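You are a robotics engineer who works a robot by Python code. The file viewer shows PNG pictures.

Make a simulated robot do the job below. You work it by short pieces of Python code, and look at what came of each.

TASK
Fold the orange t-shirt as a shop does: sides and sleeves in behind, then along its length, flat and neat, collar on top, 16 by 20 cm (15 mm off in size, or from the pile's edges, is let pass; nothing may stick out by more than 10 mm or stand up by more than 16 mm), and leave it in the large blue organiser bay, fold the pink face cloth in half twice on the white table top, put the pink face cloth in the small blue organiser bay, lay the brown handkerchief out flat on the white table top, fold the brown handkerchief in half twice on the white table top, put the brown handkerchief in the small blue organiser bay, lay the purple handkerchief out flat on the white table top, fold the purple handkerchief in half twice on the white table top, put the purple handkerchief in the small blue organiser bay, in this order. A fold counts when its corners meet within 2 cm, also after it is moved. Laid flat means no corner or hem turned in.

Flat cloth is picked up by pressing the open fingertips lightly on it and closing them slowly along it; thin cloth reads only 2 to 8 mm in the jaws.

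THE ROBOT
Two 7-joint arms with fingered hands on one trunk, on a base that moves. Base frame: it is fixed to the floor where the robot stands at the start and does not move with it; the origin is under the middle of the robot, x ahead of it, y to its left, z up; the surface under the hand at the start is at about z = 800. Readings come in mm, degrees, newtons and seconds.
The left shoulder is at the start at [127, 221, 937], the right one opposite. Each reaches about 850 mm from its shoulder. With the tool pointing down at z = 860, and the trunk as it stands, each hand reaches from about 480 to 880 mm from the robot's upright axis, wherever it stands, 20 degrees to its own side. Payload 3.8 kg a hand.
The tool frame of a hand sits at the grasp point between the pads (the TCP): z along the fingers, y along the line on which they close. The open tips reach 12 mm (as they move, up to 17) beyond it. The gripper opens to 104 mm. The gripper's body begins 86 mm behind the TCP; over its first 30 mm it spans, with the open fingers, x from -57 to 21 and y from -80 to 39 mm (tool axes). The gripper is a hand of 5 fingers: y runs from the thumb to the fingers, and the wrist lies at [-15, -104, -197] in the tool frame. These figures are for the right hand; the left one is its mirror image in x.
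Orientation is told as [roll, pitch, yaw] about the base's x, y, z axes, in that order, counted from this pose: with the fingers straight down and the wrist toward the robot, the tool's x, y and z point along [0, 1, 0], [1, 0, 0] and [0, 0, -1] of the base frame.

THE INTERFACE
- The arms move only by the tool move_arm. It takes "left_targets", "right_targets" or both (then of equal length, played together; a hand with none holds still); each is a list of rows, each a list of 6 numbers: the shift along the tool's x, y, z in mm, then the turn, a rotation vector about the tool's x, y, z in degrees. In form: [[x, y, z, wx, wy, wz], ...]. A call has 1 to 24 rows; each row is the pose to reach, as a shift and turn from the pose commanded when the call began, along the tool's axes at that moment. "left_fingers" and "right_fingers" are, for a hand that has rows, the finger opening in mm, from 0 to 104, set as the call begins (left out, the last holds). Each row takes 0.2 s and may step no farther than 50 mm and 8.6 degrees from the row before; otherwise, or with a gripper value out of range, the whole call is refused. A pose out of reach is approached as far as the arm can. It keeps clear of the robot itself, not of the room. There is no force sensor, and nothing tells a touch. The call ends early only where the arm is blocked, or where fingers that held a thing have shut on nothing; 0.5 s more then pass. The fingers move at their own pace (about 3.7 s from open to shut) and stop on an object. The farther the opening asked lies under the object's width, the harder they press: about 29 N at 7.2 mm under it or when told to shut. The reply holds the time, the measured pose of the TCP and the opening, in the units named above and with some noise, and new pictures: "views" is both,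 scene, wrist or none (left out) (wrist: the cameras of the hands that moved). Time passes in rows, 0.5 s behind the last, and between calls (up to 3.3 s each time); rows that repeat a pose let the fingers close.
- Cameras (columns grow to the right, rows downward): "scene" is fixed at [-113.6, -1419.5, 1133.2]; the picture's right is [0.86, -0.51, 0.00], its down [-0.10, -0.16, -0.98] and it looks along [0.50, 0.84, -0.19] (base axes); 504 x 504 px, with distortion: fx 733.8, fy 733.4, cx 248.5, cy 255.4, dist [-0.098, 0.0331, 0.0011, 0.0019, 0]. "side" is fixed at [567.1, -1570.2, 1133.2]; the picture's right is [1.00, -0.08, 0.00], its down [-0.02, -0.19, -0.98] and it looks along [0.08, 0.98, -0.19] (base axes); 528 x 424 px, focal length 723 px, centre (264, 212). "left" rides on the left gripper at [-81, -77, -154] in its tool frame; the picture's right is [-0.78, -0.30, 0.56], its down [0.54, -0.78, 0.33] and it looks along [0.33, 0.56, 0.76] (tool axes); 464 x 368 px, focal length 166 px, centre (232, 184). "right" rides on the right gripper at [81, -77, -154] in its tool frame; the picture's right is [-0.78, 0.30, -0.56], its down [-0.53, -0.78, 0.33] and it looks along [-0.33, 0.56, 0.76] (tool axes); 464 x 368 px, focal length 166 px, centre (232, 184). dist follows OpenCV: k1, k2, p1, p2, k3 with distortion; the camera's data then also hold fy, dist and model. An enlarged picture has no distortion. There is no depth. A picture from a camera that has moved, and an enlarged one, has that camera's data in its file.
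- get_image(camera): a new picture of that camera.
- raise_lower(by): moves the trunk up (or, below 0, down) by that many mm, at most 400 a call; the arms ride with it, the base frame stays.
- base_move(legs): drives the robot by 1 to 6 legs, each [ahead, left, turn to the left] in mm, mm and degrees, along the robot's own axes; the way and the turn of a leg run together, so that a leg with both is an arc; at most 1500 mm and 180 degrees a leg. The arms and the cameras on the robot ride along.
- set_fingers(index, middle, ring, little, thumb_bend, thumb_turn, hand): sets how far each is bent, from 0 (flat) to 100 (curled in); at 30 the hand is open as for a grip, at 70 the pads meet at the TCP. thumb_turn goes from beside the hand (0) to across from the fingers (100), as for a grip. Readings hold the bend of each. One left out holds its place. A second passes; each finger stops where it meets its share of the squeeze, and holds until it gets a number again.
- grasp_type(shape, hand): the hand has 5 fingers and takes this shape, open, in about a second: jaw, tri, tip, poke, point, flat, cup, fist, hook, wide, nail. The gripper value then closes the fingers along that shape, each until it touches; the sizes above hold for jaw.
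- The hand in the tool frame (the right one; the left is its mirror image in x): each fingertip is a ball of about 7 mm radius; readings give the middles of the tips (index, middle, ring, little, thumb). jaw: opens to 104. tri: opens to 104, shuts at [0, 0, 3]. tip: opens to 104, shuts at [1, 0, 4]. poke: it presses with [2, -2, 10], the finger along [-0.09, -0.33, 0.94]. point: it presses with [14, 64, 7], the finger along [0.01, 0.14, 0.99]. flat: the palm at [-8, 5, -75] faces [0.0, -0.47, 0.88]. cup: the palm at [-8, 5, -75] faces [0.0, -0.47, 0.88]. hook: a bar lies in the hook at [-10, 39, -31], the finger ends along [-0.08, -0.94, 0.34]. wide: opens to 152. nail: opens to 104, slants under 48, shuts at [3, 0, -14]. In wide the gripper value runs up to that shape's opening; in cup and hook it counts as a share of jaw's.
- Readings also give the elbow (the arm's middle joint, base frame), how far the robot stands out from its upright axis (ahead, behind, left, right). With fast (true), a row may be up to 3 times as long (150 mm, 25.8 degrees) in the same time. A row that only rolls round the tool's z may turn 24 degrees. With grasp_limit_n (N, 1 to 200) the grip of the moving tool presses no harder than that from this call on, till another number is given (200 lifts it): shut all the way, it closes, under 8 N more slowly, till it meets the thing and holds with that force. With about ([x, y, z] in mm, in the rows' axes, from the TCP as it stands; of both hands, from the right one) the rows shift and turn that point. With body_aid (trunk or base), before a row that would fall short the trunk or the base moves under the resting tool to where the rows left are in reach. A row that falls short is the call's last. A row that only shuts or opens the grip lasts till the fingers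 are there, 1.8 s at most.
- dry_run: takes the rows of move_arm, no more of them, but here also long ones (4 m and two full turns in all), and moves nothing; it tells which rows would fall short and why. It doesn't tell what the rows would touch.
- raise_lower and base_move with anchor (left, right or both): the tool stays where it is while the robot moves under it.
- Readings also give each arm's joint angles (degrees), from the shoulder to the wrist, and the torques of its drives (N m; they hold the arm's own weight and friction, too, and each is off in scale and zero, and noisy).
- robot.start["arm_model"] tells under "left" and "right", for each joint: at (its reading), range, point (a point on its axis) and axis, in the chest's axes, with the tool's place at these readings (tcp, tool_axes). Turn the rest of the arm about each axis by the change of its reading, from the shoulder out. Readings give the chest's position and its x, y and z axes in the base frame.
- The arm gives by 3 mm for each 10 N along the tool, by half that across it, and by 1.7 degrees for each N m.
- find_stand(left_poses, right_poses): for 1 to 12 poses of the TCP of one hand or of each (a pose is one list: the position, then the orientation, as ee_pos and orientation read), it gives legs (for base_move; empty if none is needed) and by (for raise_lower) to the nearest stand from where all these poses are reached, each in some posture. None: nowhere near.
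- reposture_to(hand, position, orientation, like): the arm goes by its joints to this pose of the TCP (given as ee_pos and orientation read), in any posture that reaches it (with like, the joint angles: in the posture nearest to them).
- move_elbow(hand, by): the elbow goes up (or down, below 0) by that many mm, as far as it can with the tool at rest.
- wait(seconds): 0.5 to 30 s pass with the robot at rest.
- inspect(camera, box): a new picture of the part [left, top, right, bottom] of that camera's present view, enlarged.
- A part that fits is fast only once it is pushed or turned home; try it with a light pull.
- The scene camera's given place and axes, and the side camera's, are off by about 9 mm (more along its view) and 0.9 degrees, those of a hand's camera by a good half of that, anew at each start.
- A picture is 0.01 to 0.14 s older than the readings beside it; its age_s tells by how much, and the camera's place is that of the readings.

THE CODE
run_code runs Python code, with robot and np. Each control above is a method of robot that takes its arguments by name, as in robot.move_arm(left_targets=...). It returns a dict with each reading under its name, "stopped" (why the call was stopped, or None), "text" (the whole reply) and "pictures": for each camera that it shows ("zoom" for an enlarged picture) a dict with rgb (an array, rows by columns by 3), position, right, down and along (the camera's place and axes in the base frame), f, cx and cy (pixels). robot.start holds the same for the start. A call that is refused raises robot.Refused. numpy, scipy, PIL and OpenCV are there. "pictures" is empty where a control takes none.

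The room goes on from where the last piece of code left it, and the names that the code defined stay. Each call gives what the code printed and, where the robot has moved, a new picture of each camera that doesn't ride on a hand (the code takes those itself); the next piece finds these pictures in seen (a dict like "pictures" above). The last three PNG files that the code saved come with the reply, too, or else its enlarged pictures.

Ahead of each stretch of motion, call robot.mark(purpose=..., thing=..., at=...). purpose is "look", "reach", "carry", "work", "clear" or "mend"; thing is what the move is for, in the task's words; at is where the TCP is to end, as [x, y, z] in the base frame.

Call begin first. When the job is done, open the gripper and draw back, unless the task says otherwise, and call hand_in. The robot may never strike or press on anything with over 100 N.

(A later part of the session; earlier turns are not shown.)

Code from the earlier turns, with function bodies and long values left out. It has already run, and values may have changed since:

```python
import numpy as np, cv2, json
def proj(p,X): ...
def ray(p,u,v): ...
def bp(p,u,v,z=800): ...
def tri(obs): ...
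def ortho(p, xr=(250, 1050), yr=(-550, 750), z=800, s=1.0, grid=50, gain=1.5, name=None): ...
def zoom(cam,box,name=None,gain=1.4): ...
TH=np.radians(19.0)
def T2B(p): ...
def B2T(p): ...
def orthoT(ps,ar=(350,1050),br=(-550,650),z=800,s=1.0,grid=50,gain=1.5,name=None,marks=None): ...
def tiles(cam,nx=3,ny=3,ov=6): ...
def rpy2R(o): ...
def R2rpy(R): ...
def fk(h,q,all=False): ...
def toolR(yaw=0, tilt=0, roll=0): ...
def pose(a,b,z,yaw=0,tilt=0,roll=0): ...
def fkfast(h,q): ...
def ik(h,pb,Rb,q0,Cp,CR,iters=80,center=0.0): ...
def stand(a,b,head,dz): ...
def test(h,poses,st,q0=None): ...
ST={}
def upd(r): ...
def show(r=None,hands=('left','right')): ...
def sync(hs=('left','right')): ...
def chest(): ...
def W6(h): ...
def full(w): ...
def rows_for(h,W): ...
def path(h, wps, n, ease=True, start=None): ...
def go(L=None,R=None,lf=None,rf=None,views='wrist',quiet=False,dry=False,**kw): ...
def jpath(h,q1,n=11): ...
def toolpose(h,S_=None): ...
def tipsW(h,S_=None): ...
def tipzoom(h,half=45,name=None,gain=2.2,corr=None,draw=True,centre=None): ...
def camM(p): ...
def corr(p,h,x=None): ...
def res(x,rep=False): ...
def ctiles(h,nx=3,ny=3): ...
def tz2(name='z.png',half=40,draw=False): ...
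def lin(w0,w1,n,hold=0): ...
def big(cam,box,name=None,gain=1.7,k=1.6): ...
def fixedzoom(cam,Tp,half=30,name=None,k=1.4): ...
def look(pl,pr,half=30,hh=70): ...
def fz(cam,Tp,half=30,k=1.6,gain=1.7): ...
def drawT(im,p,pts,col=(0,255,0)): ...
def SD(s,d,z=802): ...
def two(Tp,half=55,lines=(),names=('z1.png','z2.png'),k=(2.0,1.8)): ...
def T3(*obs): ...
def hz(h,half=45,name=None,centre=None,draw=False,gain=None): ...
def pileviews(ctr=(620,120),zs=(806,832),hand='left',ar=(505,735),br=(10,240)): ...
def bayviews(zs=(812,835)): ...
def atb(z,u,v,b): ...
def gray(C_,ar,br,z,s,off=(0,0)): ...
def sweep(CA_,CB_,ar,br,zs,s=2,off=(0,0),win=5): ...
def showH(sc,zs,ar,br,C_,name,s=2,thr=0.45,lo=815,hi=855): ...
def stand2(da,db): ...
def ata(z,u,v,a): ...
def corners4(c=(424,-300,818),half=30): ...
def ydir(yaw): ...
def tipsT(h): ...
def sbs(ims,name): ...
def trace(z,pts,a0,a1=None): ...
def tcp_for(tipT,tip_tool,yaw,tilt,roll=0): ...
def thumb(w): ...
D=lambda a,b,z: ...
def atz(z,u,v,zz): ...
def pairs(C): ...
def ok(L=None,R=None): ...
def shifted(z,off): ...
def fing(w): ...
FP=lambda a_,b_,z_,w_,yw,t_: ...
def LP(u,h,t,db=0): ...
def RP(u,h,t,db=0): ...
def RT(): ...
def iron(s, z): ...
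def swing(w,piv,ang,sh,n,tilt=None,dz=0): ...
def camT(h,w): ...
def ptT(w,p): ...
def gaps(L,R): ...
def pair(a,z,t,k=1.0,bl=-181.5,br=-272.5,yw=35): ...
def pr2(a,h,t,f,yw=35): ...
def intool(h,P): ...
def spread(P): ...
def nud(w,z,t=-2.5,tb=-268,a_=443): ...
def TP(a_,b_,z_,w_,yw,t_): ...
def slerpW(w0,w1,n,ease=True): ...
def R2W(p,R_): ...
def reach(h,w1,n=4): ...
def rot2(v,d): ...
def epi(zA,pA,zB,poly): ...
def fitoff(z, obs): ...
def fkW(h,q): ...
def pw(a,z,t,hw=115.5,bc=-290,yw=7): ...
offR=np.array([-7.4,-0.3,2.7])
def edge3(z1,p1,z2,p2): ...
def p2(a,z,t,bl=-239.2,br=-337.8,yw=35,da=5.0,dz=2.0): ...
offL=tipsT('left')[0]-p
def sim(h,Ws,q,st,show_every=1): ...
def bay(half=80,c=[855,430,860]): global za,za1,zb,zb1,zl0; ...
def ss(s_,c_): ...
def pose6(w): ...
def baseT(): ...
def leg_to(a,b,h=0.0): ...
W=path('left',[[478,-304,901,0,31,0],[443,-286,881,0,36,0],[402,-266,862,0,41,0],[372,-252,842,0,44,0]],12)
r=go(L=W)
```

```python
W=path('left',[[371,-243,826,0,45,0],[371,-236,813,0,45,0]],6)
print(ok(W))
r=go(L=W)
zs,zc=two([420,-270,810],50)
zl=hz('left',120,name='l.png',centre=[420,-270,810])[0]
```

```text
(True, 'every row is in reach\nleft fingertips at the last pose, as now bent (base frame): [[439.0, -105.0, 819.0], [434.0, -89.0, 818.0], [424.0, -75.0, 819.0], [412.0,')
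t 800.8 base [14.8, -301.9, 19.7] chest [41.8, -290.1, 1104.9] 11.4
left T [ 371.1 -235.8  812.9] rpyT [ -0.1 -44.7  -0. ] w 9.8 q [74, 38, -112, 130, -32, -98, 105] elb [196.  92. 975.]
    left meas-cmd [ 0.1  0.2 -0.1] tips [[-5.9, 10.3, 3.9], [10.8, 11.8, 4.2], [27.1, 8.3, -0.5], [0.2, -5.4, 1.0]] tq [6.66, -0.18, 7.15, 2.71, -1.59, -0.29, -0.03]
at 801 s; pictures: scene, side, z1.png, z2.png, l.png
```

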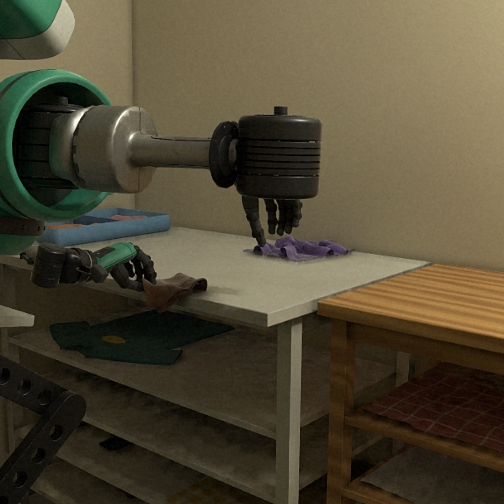

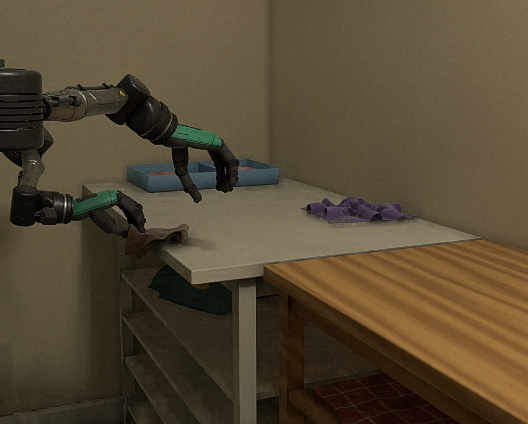

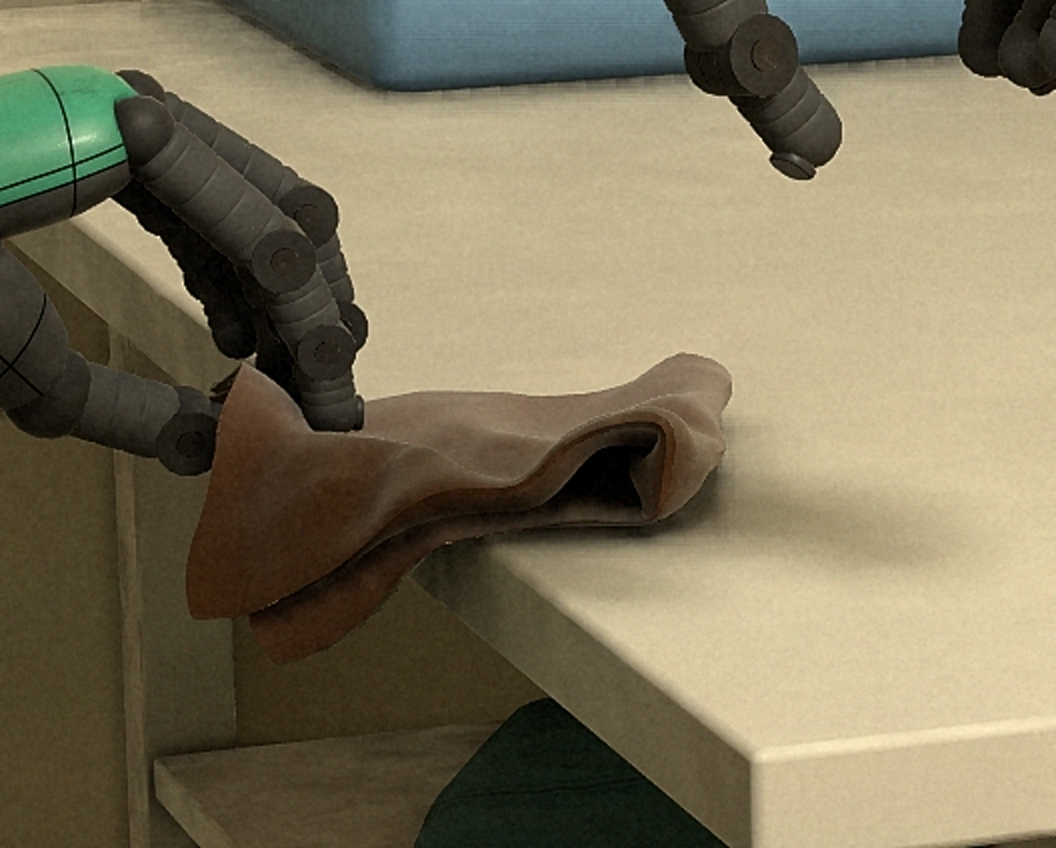

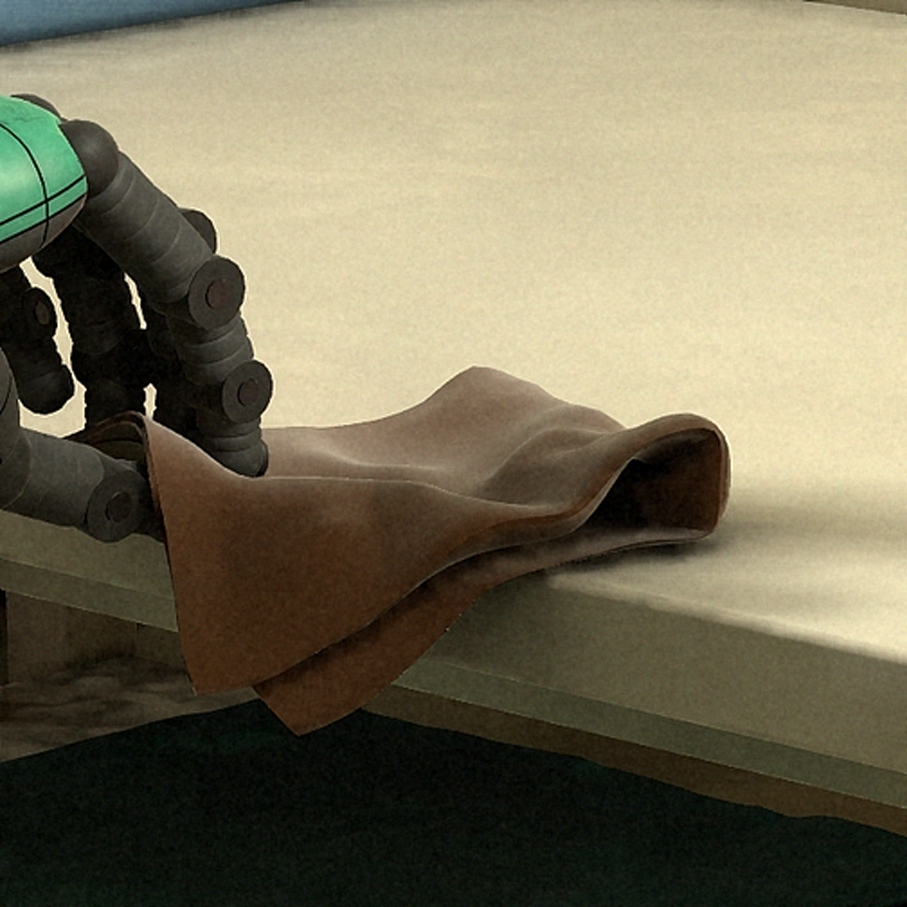

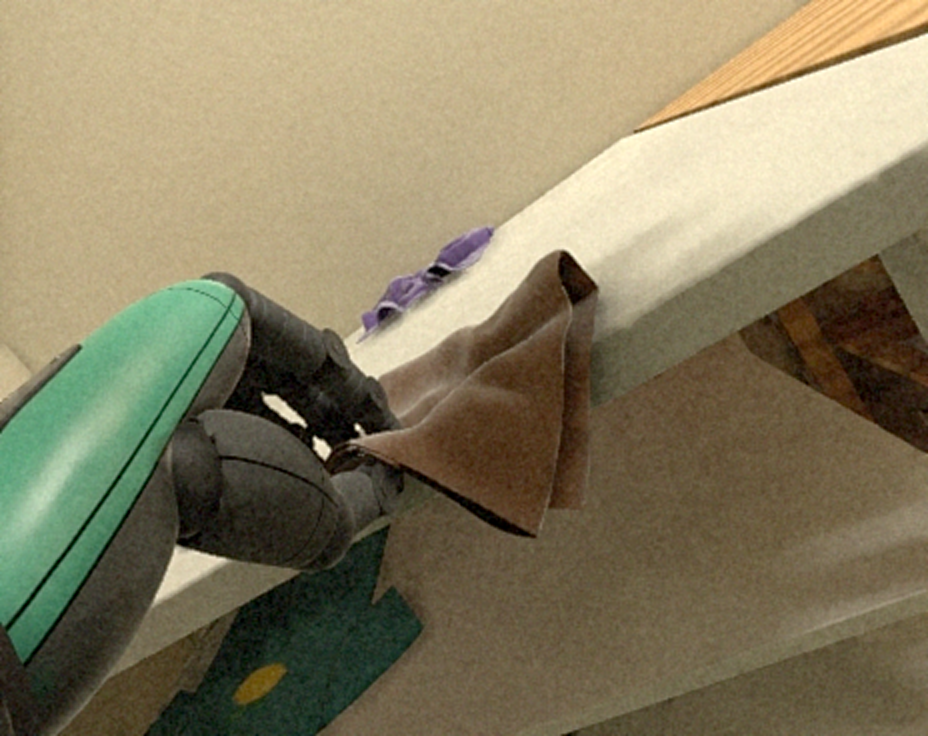

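```python
print(offL,offR)
for n,s,c in[('BRbot',(655,520),(712,535)),('BRtop',(650,408),(695,415)),('BLtop',(690,353),(478,367)),('E',(193,615),(197,692)),('F',(282,662),(300,735)),('tail',(242,364),(140,414))]:
    print(n,T3((zs,*s),(zc,*c)))
```

```text
[3.17651803 2.91714222 6.33841099] [-7.4 -0.3  2.7]
[ 429.3 -339.4  801.8] [array([-0.3, -0.6]), array([0.5, 0.4])]
BRbot [ 429.34957685 -339.41750116  801.79218752]
[ 430.7 -333.3  827. ] [array([-0.2, -0.9]), array([0.5, 0.8])]
BRtop [ 430.70964411 -333.26181113  827.03290637]
[ 476.1 -219.2  814.1] [array([-0.3, -0.7]), array([0.5, 0.6])]
BLtop [ 476.10911568 -219.15366325  814.14832416]
[ 334.2 -280.2  775.4] [array([-0.2, -0.6]), array([0.5, 0.4])]
E [ 334.22193021 -280.17022129  775.35651603]
[ 352.  -292.4  764.8] [array([-0.3,  0.3]), array([ 0.5, -0.6])]
F [ 351.99480991 -292.42929648  764.78180951]
[ 358.3 -236.3  825. ] [array([-0.2, -0.6]), array([0.5, 0.4])]
tail [ 358.30702932 -236.28177415  824.97228227]
at 801 s; pictures: none, as the robot has not moved
```

```python
wR=np.array([430-7.4+1,-272,807.8,70,1.1,0])
print('thumb',ptT(wR,thumb(84)).round(1),'index',ptT(wR,[6,49.7,4]).round(1),'ring',ptT(wR,[-28,49.7,0]).round(1))
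WR=path('right',[[445,-400,905,40,8,0],[430,-290,868,66,2,0],[424,-272,838,70,1.1,0],wR],20)
print(ok(None,WR)); print(gaps([W6('left')]*len(WR),WR))
def handpts(h,w,op):
    s=1 if h=='right' else -1; y=op/2+7.7
    P=[[6,y,4],[-11,y,4],[-28,y,0],[-43,y,-15],[0,-y,3],[8,y+12,-22],[10,(y+45)/2+12,-50],[13,32,-110],[-45,32,-100],[5,-(y+40)/2-5,-45],[10,-40,-130],[-15,-104,-197],[45,-85,-170],[81,-77,-154]]
    return np.array([ptT(full(w),[s*x,y_,z]) for x,y_,z in P])
def gap2(L,R,ol,orr):
    return [int(np.linalg.norm(handpts('left',l,ol)[:,None]-handpts('right',r_,orr)[None],axis=2).min()) for l,r_ in zip(L,R)]
print(gap2([W6('left')]*len(WR),WR,10,84))
q=sim('right',WR,ST['right_joint angles'],stand2(0,0),5)
```

```text
thumb [ 406.3 -318.5  803.5] index [ 435.  -223.2  804.8] ring [ 466.9 -234.9  808.8]
(True, 'every row is in reach\nright fingertips at the last pose, as now bent (base frame): [[483.0, -95.0, 805.0], [500.0, -95.0, 805.0], [516.0, -94.0, 809.0], [532.0,')
[223, 223, 222, 220, 211, 199, 186, 173, 158, 143, 127, 111, 97, 85, 72, 61, 47, 40, 39, 43]
[223, 222, 221, 220, 213, 199, 186, 171, 156, 140, 124, 110, 97, 86, 77, 71, 61, 54, 52, 54]
[ 438. -477.  925.   13.   15.   -0.] err 0 0 [ 96.  76. -86. 132.  46. -55.  58.] elb [  88. -784. 1090.] wr [ 292. -525. 1087.]
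[ 444. -431.  914.   30.   11.   -0.] err 0 0 [ 98.  69. -87. 124.  63. -48.  35.] elb [ 123. -768. 1090.] wr [ 332. -514. 1088.]
[ 442. -356.  894.   51.    5.    0.] err 0 0 [ 98.  54. -89. 113.  81. -48.  10.] elb [ 183. -727. 1086.] wr [ 377. -461. 1081.]
[ 429. -285.  863.   67.    2.    0.] err 0 0 [ 96.  40. -90. 103.  88. -49.  -5.] elb [ 228. -673. 1073.] wr [ 400. -392. 1057.]
[ 424. -272.  808.   70.    1.    0.] err 0 0 [ 91.  37. -93. 100.  85. -45.  -8.] elb [ 234. -659. 1050.] wr [ 401. -379. 1003.]
at 801 s; pictures: scene, side
```

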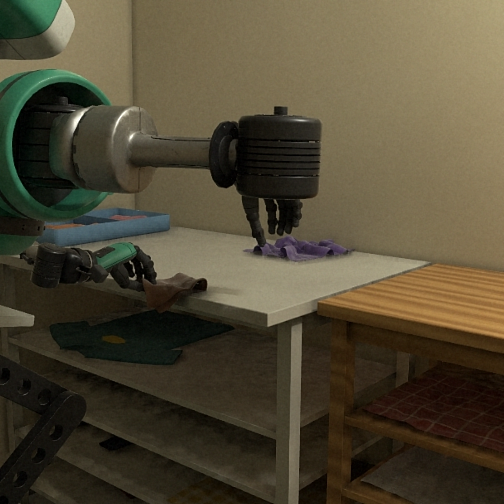

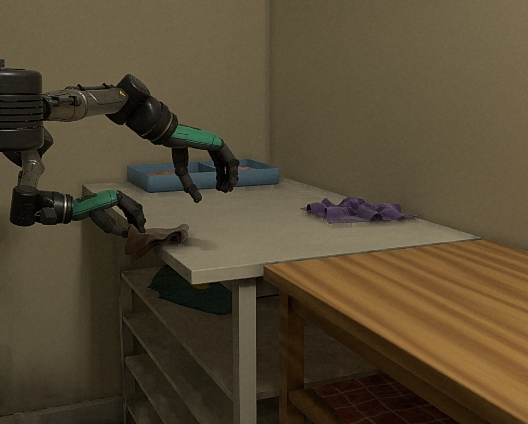

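```python
l=W6('left')
for r_ in WR[-4:]:
    A=[camT('left',l)]+[ptT(l,[-x,y,z]) for x,y,z in[(6,20,3),(10,38,-50),(13,32,-110),(10,-40,-130),(-15,-104,-197),(45,-85,-170)]]
    Bq=[camT('right',r_)]+[ptT(r_,[x,y,z]) for x,y,z in[(6,20,3),(10,38,-50),(13,32,-110),(10,-40,-130),(-15,-104,-197),(45,-85,-170)]]
    Dm=np.linalg.norm(np.array(A)[:,None]-np.array(Bq)[None],axis=2); i,j=np.unravel_index(Dm.argmin(),Dm.shape); print(i,j,Dm.min().round(),np.round(A[i]),np.round(Bq[j]),'cam',np.round(Bq[0]),Dm[:,0].min().round())
```

```text
1 1 47.0 [ 387. -242.  825.] [ 427. -254.  848.] cam [ 321. -322. 1003.] 115.0
1 1 40.0 [ 387. -242.  825.] [ 425. -251.  834.] cam [ 320. -319.  989.] 103.0
1 1 39.0 [ 387. -242.  825.] [ 425. -251.  819.] cam [ 320. -319.  974.] 93.0
1 1 43.0 [ 387. -242.  825.] [ 425. -251.  805.] cam [ 320. -319.  960.] 85.0
at 801 s; pictures: none, as the robot has not moved
```

```python
wR[2]=808.5
WR=path('right',[[445,-400,905,40,8,0],[430,-290,868,66,2,0],[424,-272,838,70,1.1,0],wR],20)
robot.mark(purpose='mend',thing='brown handkerchief',at=T2B(wR[:3]).tolist())
r=go(R=WR,rf=84)
zs,zc=two([420,-270,810],50)
zr=hz('right',120,name='r.png',centre=[420,-270,805])[0]
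```

```text
t 805.2 base [14.8, -301.9, 19.7] chest [41.7, -290.3, 1104.6] 11.4
right T [ 423.6 -270.8  810.4] rpyT [ 0.  -1.2 69.8] w 84.2 q [90, 37, -91, 100, 84, -46, -8] elb [ 234. -659. 1048.]
    right meas-cmd [0.  1.2 1.9] tips [[6.9, 48.6, 3.8], [-10.7, 48.2, 3.8], [-27.3, 50.0, 0.1], [0.5, -50.5, 3.0]] tq [11.36, 1.35, 8.99, 1.11, -0.09, 0.64, -0.03]
at 805 s; pictures: scene, side, z1.png, z2.png, r.png
```

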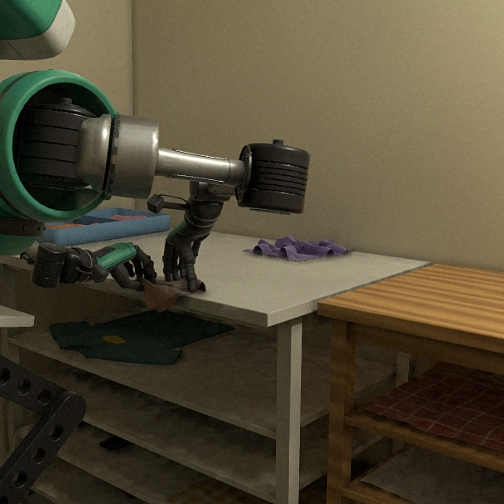

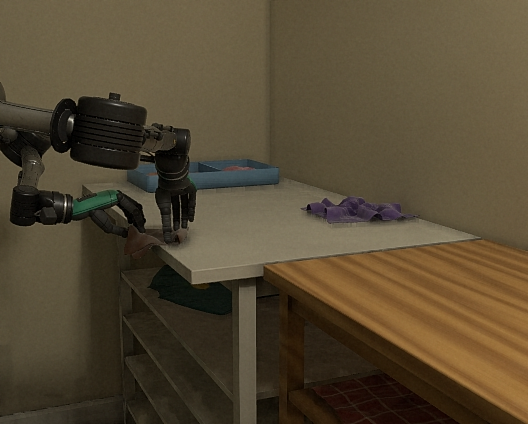

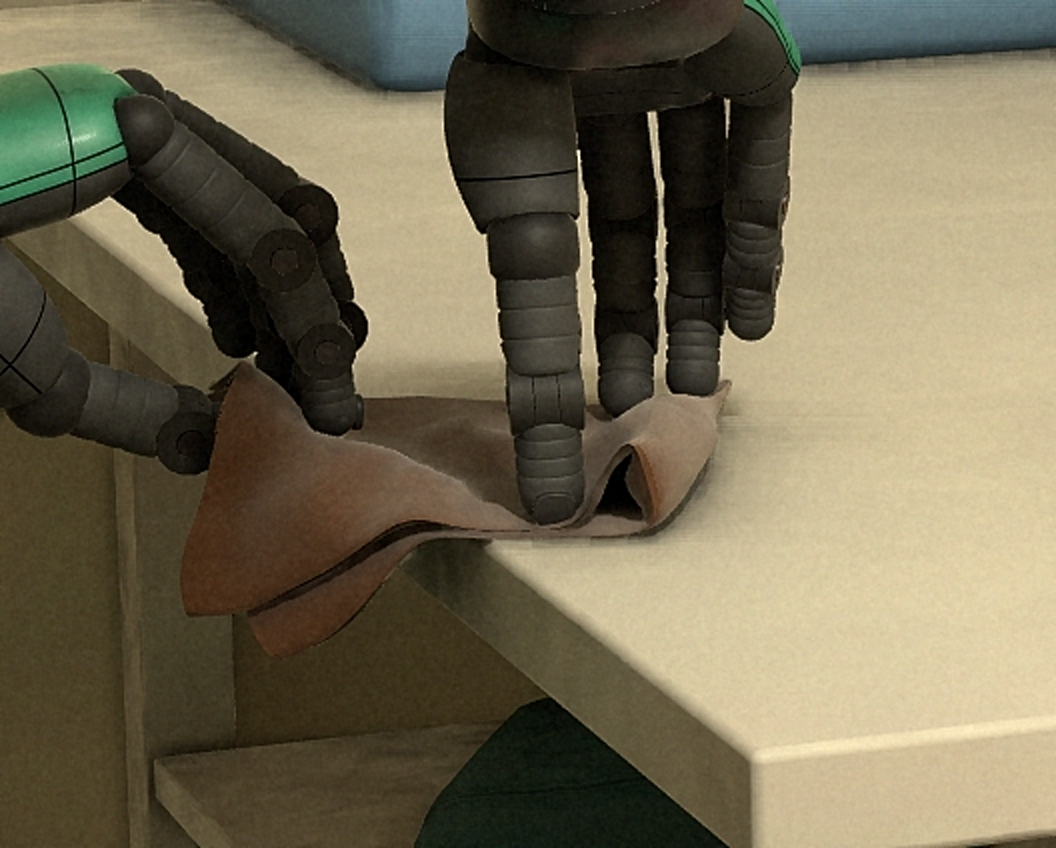

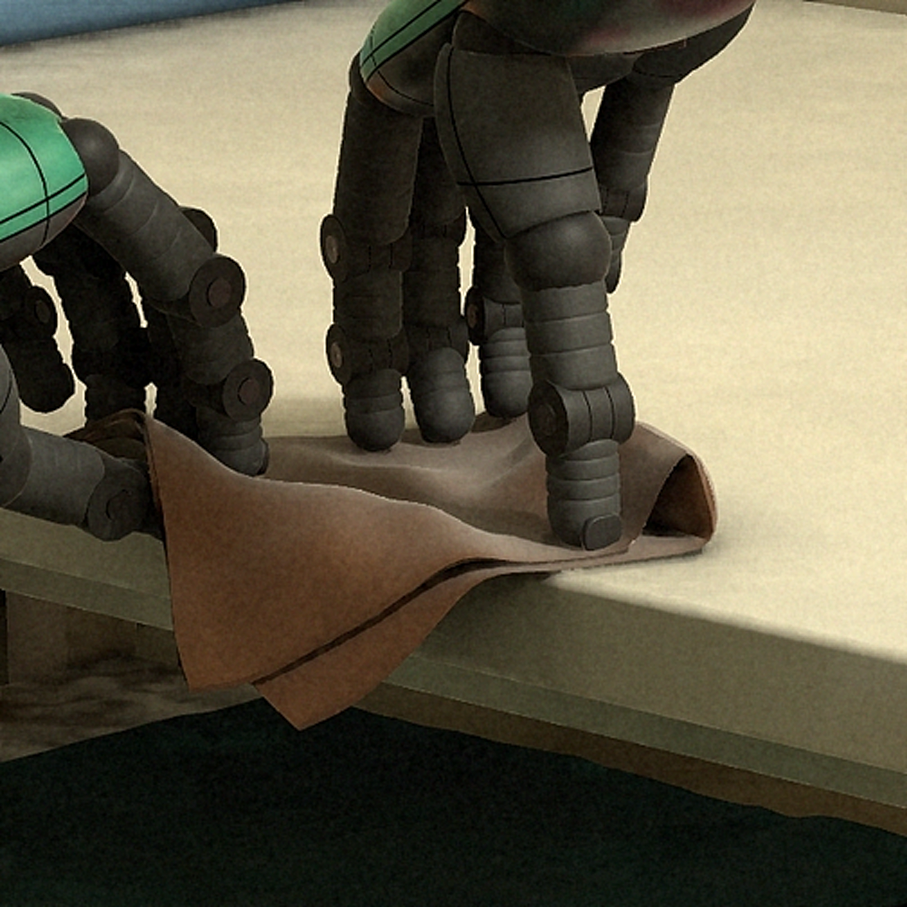

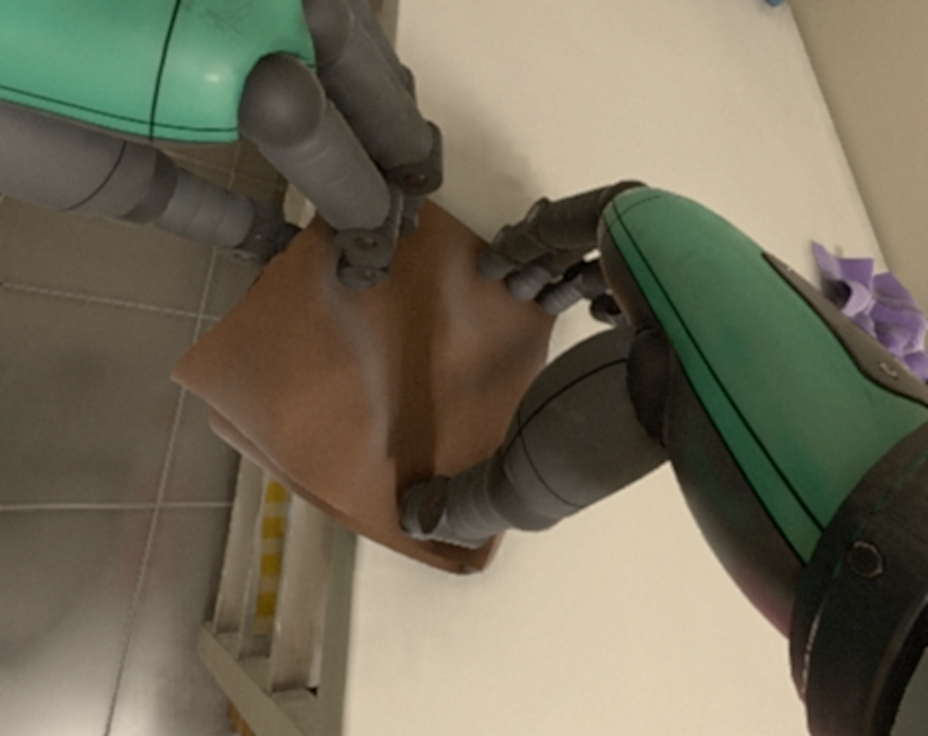

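```python
w0=W6('right'); 
S=swing(w0,w0[:2],21,[86,0],14,dz=-0.3)
print('thumb',ptT(np.array(S[-1]),thumb(84)).round(1),'index',ptT(np.array(S[-1]),[6,49.7,4]).round(1))
WR=np.array([w0]*4+S); l0=W6('left')
WL=np.array([l0]*6+list(path('left',[[345,-222,815,-4,44,0],[335,-190,835,-14,42,0]],12)))
print(ok(WL,WR),gap2(WL,WR,34,84))
robot.mark(purpose='mend',thing='brown handkerchief',at=T2B(WR[-1][:3]).tolist())
r=go(L=WL,R=WR,lf=34)
zs,zc=two([460,-270,805],45)
zr=hz('right',130,name='r.png',centre=[470,-270,803])[0]
```

```text
thumb [ 510.2 -321.6  803.9] index [ 502.7 -222.3  805.2]
(False, 'left hand would fall short: row 18 (row 18: joint 4 at its end (1 is at the shoulder); short by 4.0 mm and 1.0 degrees; the last pose is in reach with the trunk') [47, 47, 47, 47, 50, 53, 61, 71, 82, 93, 103, 111, 119, 126, 132, 137, 141, 143]
!! clock: 810.1
left_ee_pos: [379.6, -73.1, 832.9]
left_orientation: [-0.2, -42.4, 6.1]
left_width: 33.0
left_shape: jaw
left_bend: [57.0, 57.0, 57.0, 57.0, 57.0, 100.0]
left_fingertips: [[-6.1, 23.6, 4.2], [11.4, 23.8, 3.5], [26.7, 25.7, 0.0], [42.5, 27.2, -11.8], [0.8, -25.3, 2.4]]
left_joint angles: [83.2, 60.1, -122.1, 144.0, -38.8, -77.9, 106.3]
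left_joint torques: [5.25, 0.78, 6.13, 2.93, -1.59, -0.29, 0.01]
left_elbow: [69.0, 209.9, 1028.9]
left hand out of reach, approached as far as the arm can: row 18 (row 18: joint 4 at its end (1 is at the shoulder); short by 4.0 mm and 1.0 degrees)
r
t 810.1 base [14.8, -301.9, 19.7] chest [41.4, -290.1, 1104.1] 11.5
left T [ 335.1 -192.7  832.9] rpyT [ -0.2 -42.4 -12.9] w 33.0 q [83, 60, -122, 144, -39, -78, 106] elb [ 134.  176. 1029.]
right T [ 508.9 -270.9  810.5] rpyT [-0.1 -1.  91.1] w 86.1 q [88, 20, -82, 62, 108, -63, -57] elb [ 264. -578. 1032.]
    left meas-cmd [ 0.1 -2.7 -2.1] tips [[-6.1, 23.6, 4.2], [11.4, 23.8, 3.5], [26.7, 25.7, 0.0], [0.8, -25.3, 2.4]] tq [5.25, 0.78, 6.13, 2.93, -1.59, -0.29, 0.01]
    right meas-cmd [-0.7  1.1  2.3] tips [[6.9, 48.6, 3.8], [-10.7, 48.2, 3.8], [-27.3, 50.0, 0.1], [0.5, -50.2, 2.1]] tq [12.91, 2.08, 6.93, 1.08, 0.22, 0.6, -0.09]
at 811 s; pictures: scene, side, z1.png, z2.png, r.png
```

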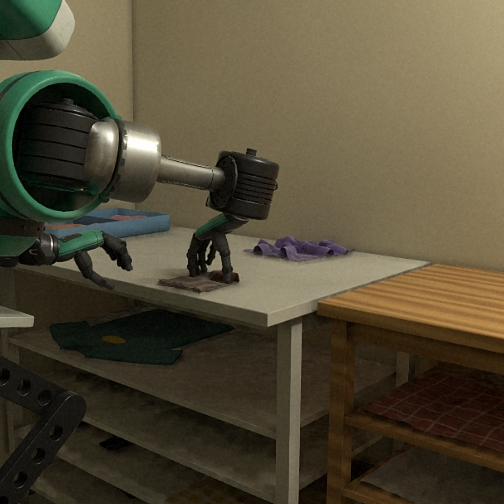

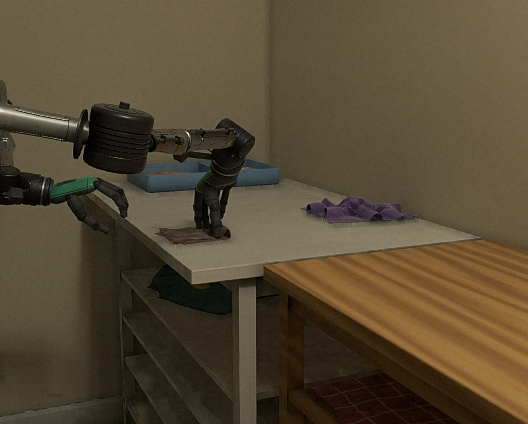

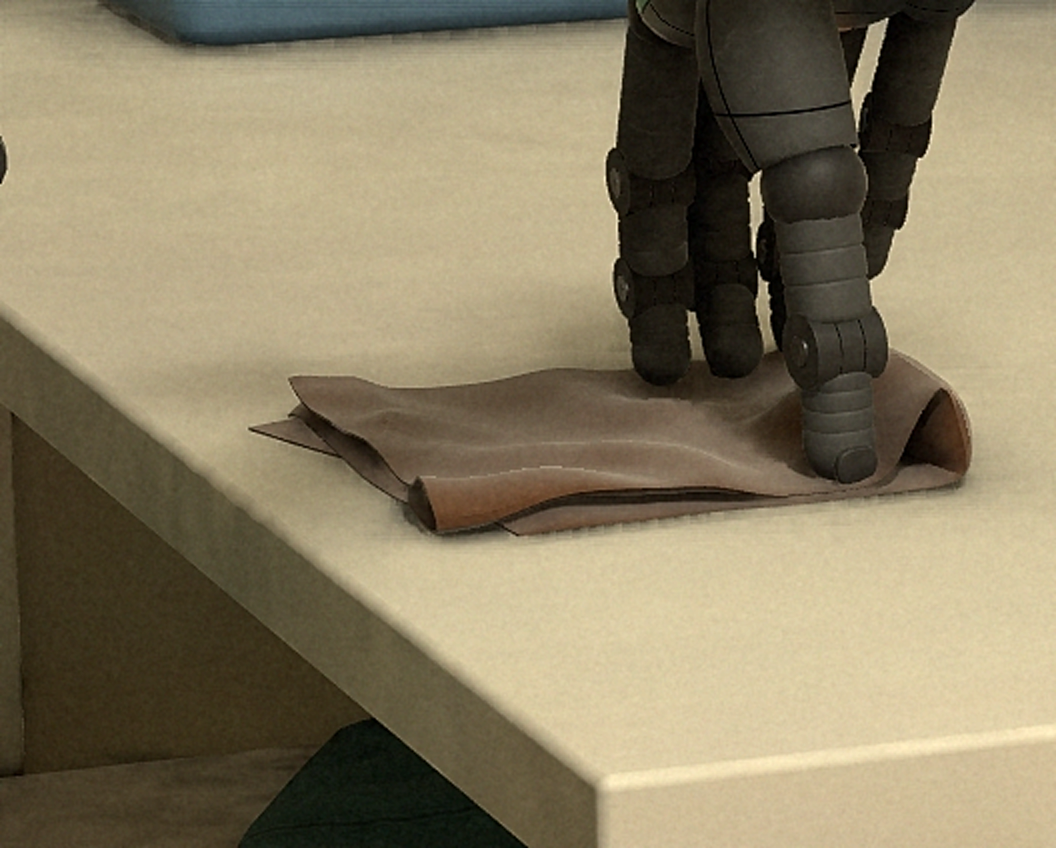

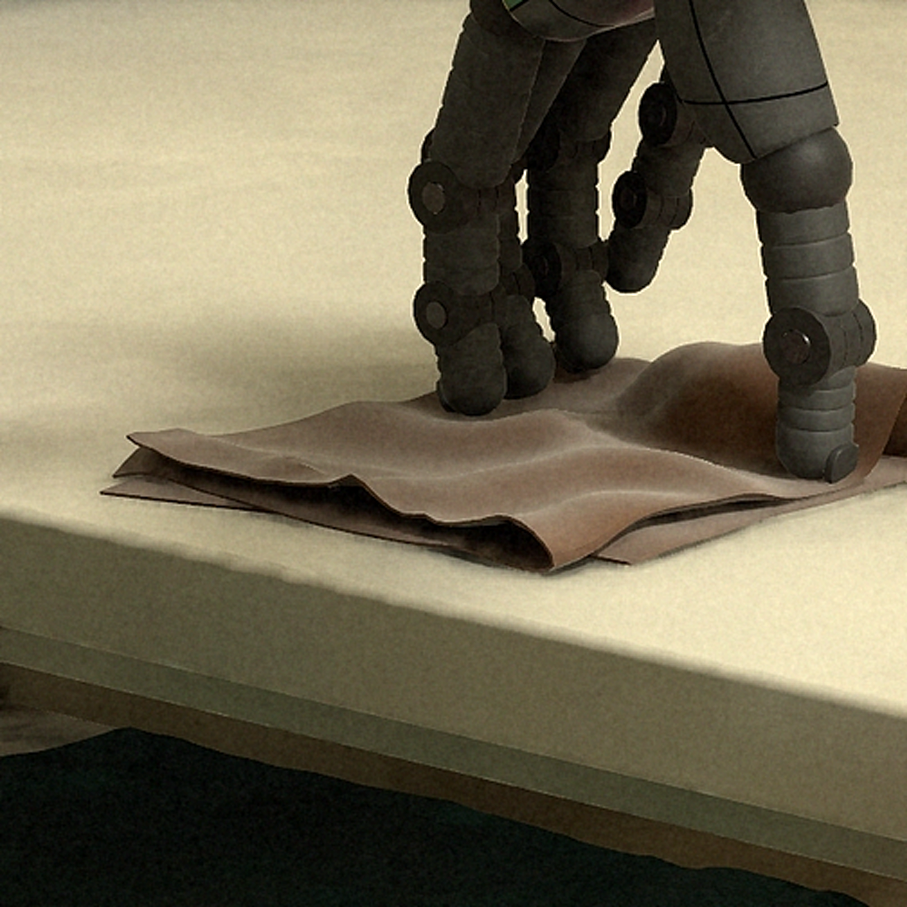

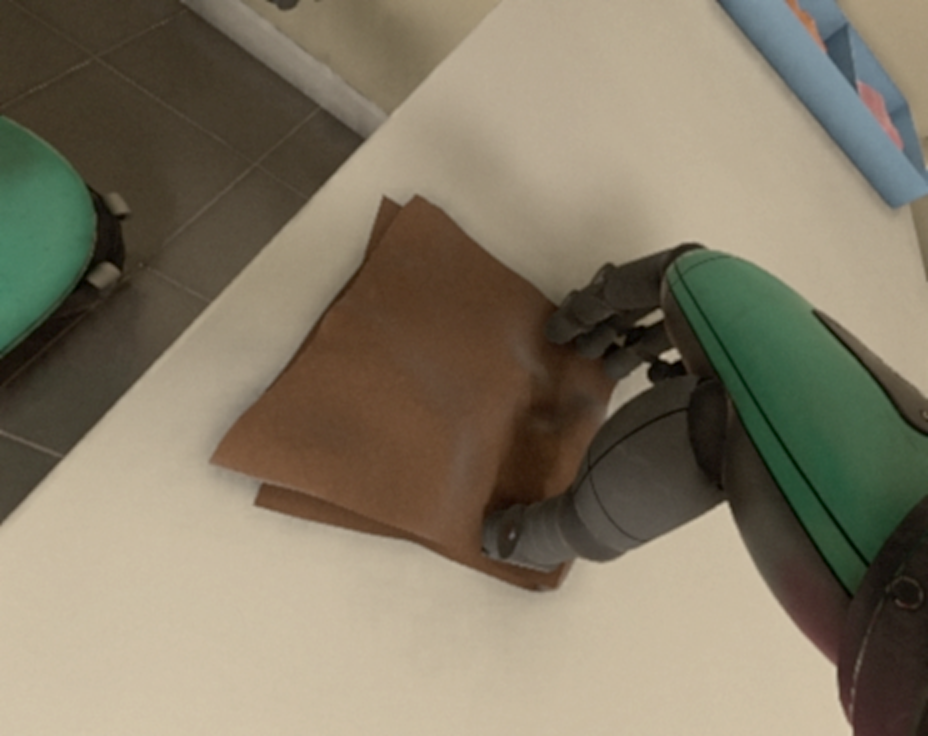

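```python
sync(('left',))
P={}
for n,s,c in[('E',(437,530),(552,568)),('F',(518,534),(632,563)),('top',(290,378),(127,435)),('mid',(288,415),(113,474)),('bot',(248,430),(101,493))]:
    print(n,end=' '); P[n]=T3((zs,*s),(zc,*c))
print('E-F',np.linalg.norm(P['E']-P['F']))
zl=hz('left',130,name='l.png',centre=[470,-270,803])[0]
zs,zc=two([500,-300,805],40)
```

```text
E [ 418.5 -337.2  800.6] [array([-0.3, -1.2]), array([0.6, 1. ])]
F [ 434.  -343.7  799.8] [array([-0.2, -1.7]), array([0.6, 1.5])]
top [ 422.  -213.2  808. ] [array([-0.3, -0.5]), array([0.6, 0.3])]
mid [ 422.7 -207.9  798.6] [array([-0.2, -1.8]), array([0.6, 1.7])]
bot [ 410.9 -217.3  798.2] [array([-0.2, -1.6]), array([0.6, 1.5])]
E-F 16.81670100232452
at 811 s; pictures: l.png, z1.png, z2.png
```

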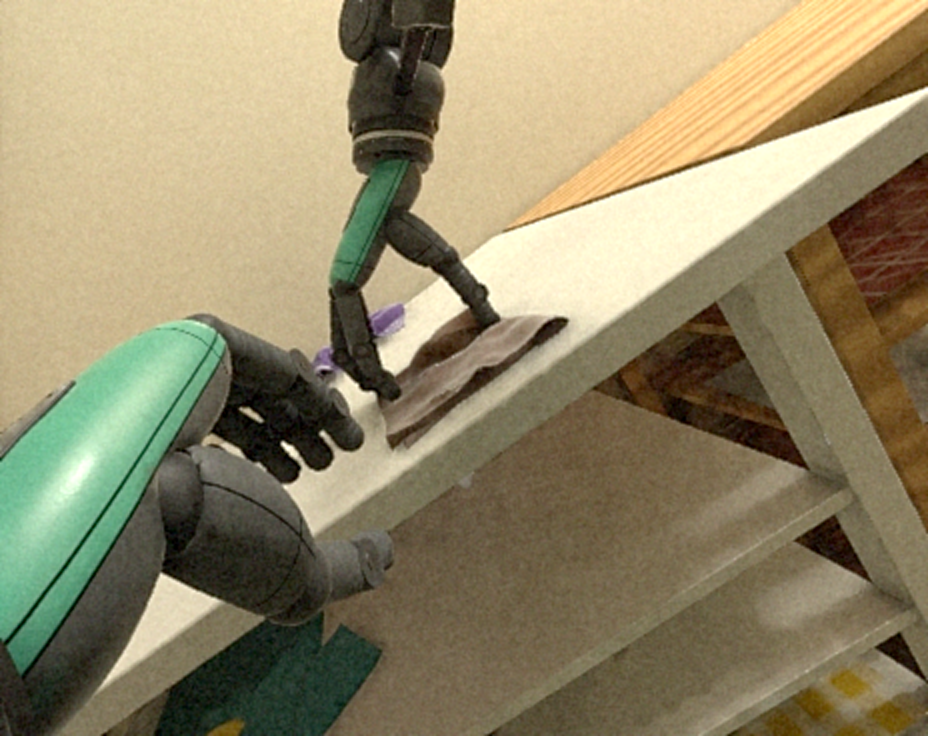

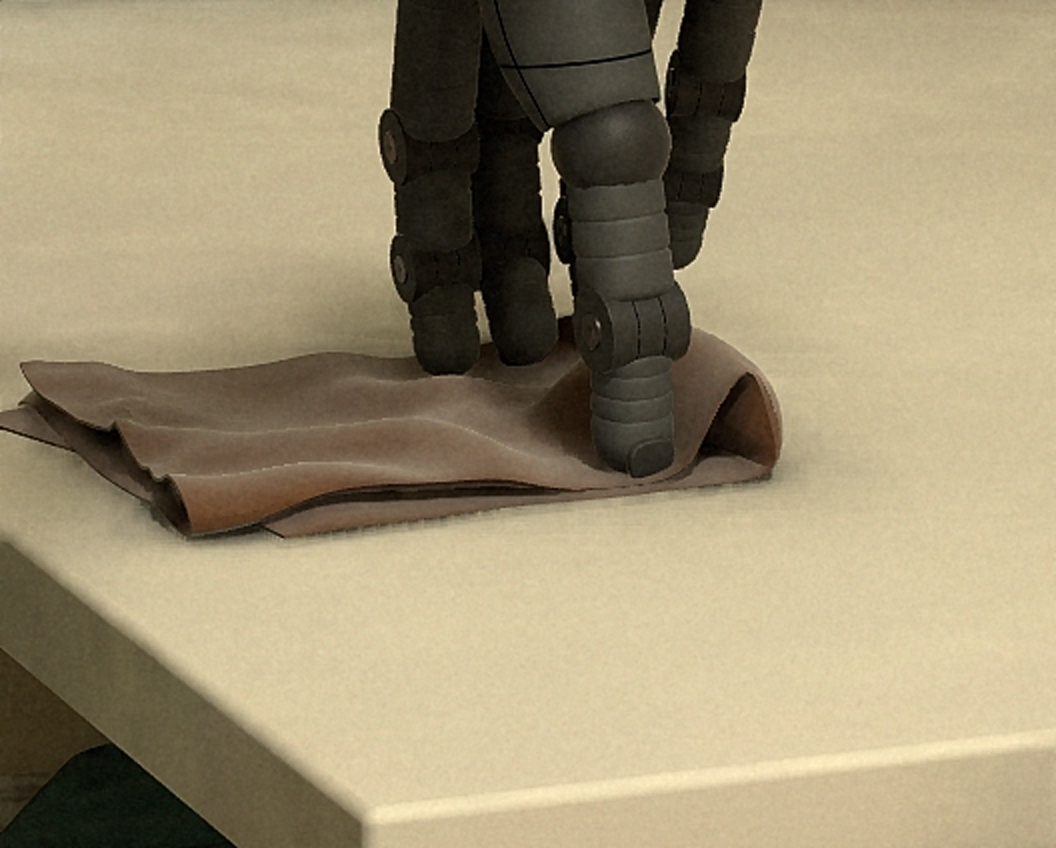

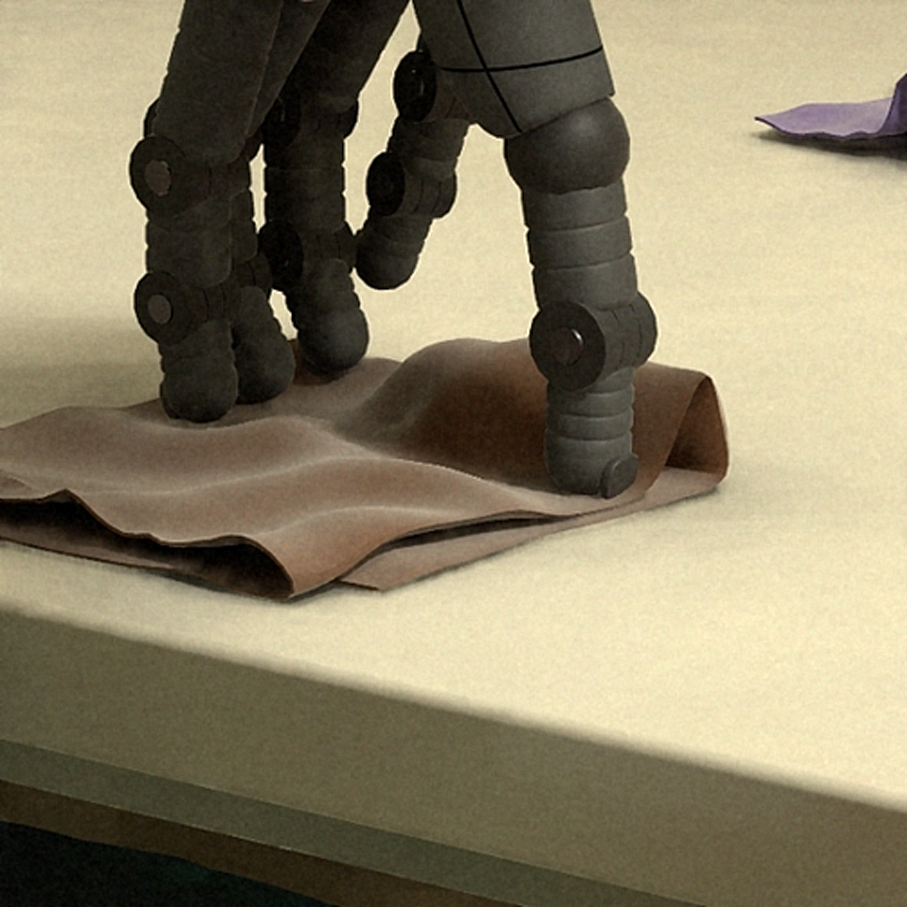

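```python
w0=W6('right'); f0=ptT(w0,fing(84)); print(w0,f0)
WR=np.array([FP(f0[0],f0[1],f0[2]+0.3,84,yw,t) for yw,t in[(91,-1.5),(91.5,-3.6),(94,-4.2),(97,-4.3),(100,-4.3),(102,-4.3)]])
print([ptT(w,thumb(84)).round(1).tolist() for w in WR]); print(ok(None,WR))
r=go(R=WR)
zs,zc=two([480,-300,805],40)
zr=hz('right',130,name='r.png',centre=[480,-280,803])[0]
```

```text
[ 509.6 -272.   808.2   91.     1.1    0. ] [ 508.73143508 -222.23994919  805.15485004]
[[510.2, -321.6, 808.8], [511.0, -321.4, 812.4], [515.3, -321.1, 813.4], [520.5, -320.6, 813.6], [525.6, -319.9, 813.6], [529.0, -319.2, 813.6]]
(True, 'every row is in reach\nright fingertips at the last pose, as now bent (base frame): [[551.0, -52.0, 805.0], [564.0, -42.0, 806.0], [580.0, -37.0, 810.0], [592.0,')
t 812.5 base [14.8, -301.9, 19.7] chest [41.9, -290.1, 1104.0] 11.5
right T [ 519.  -270.   814.2] rpyT [ -0.1   3.8 102.2] w 80.3 q [90, 11, -82, 48, 109, -74, -70] elb [ 274. -530. 1042.]
    right meas-cmd [0.  0.5 1. ] tips [[6.7, 44.6, 3.1], [-10.8, 44.6, 3.5], [-26.7, 41.2, 0.1], [0.3, -47.7, 3.9]] tq [14.56, 0.64, 6.78, 1.52, 0.47, 0.1, 0.02]
at 812 s; pictures: scene, side, z1.png, z2.png, r.png
```

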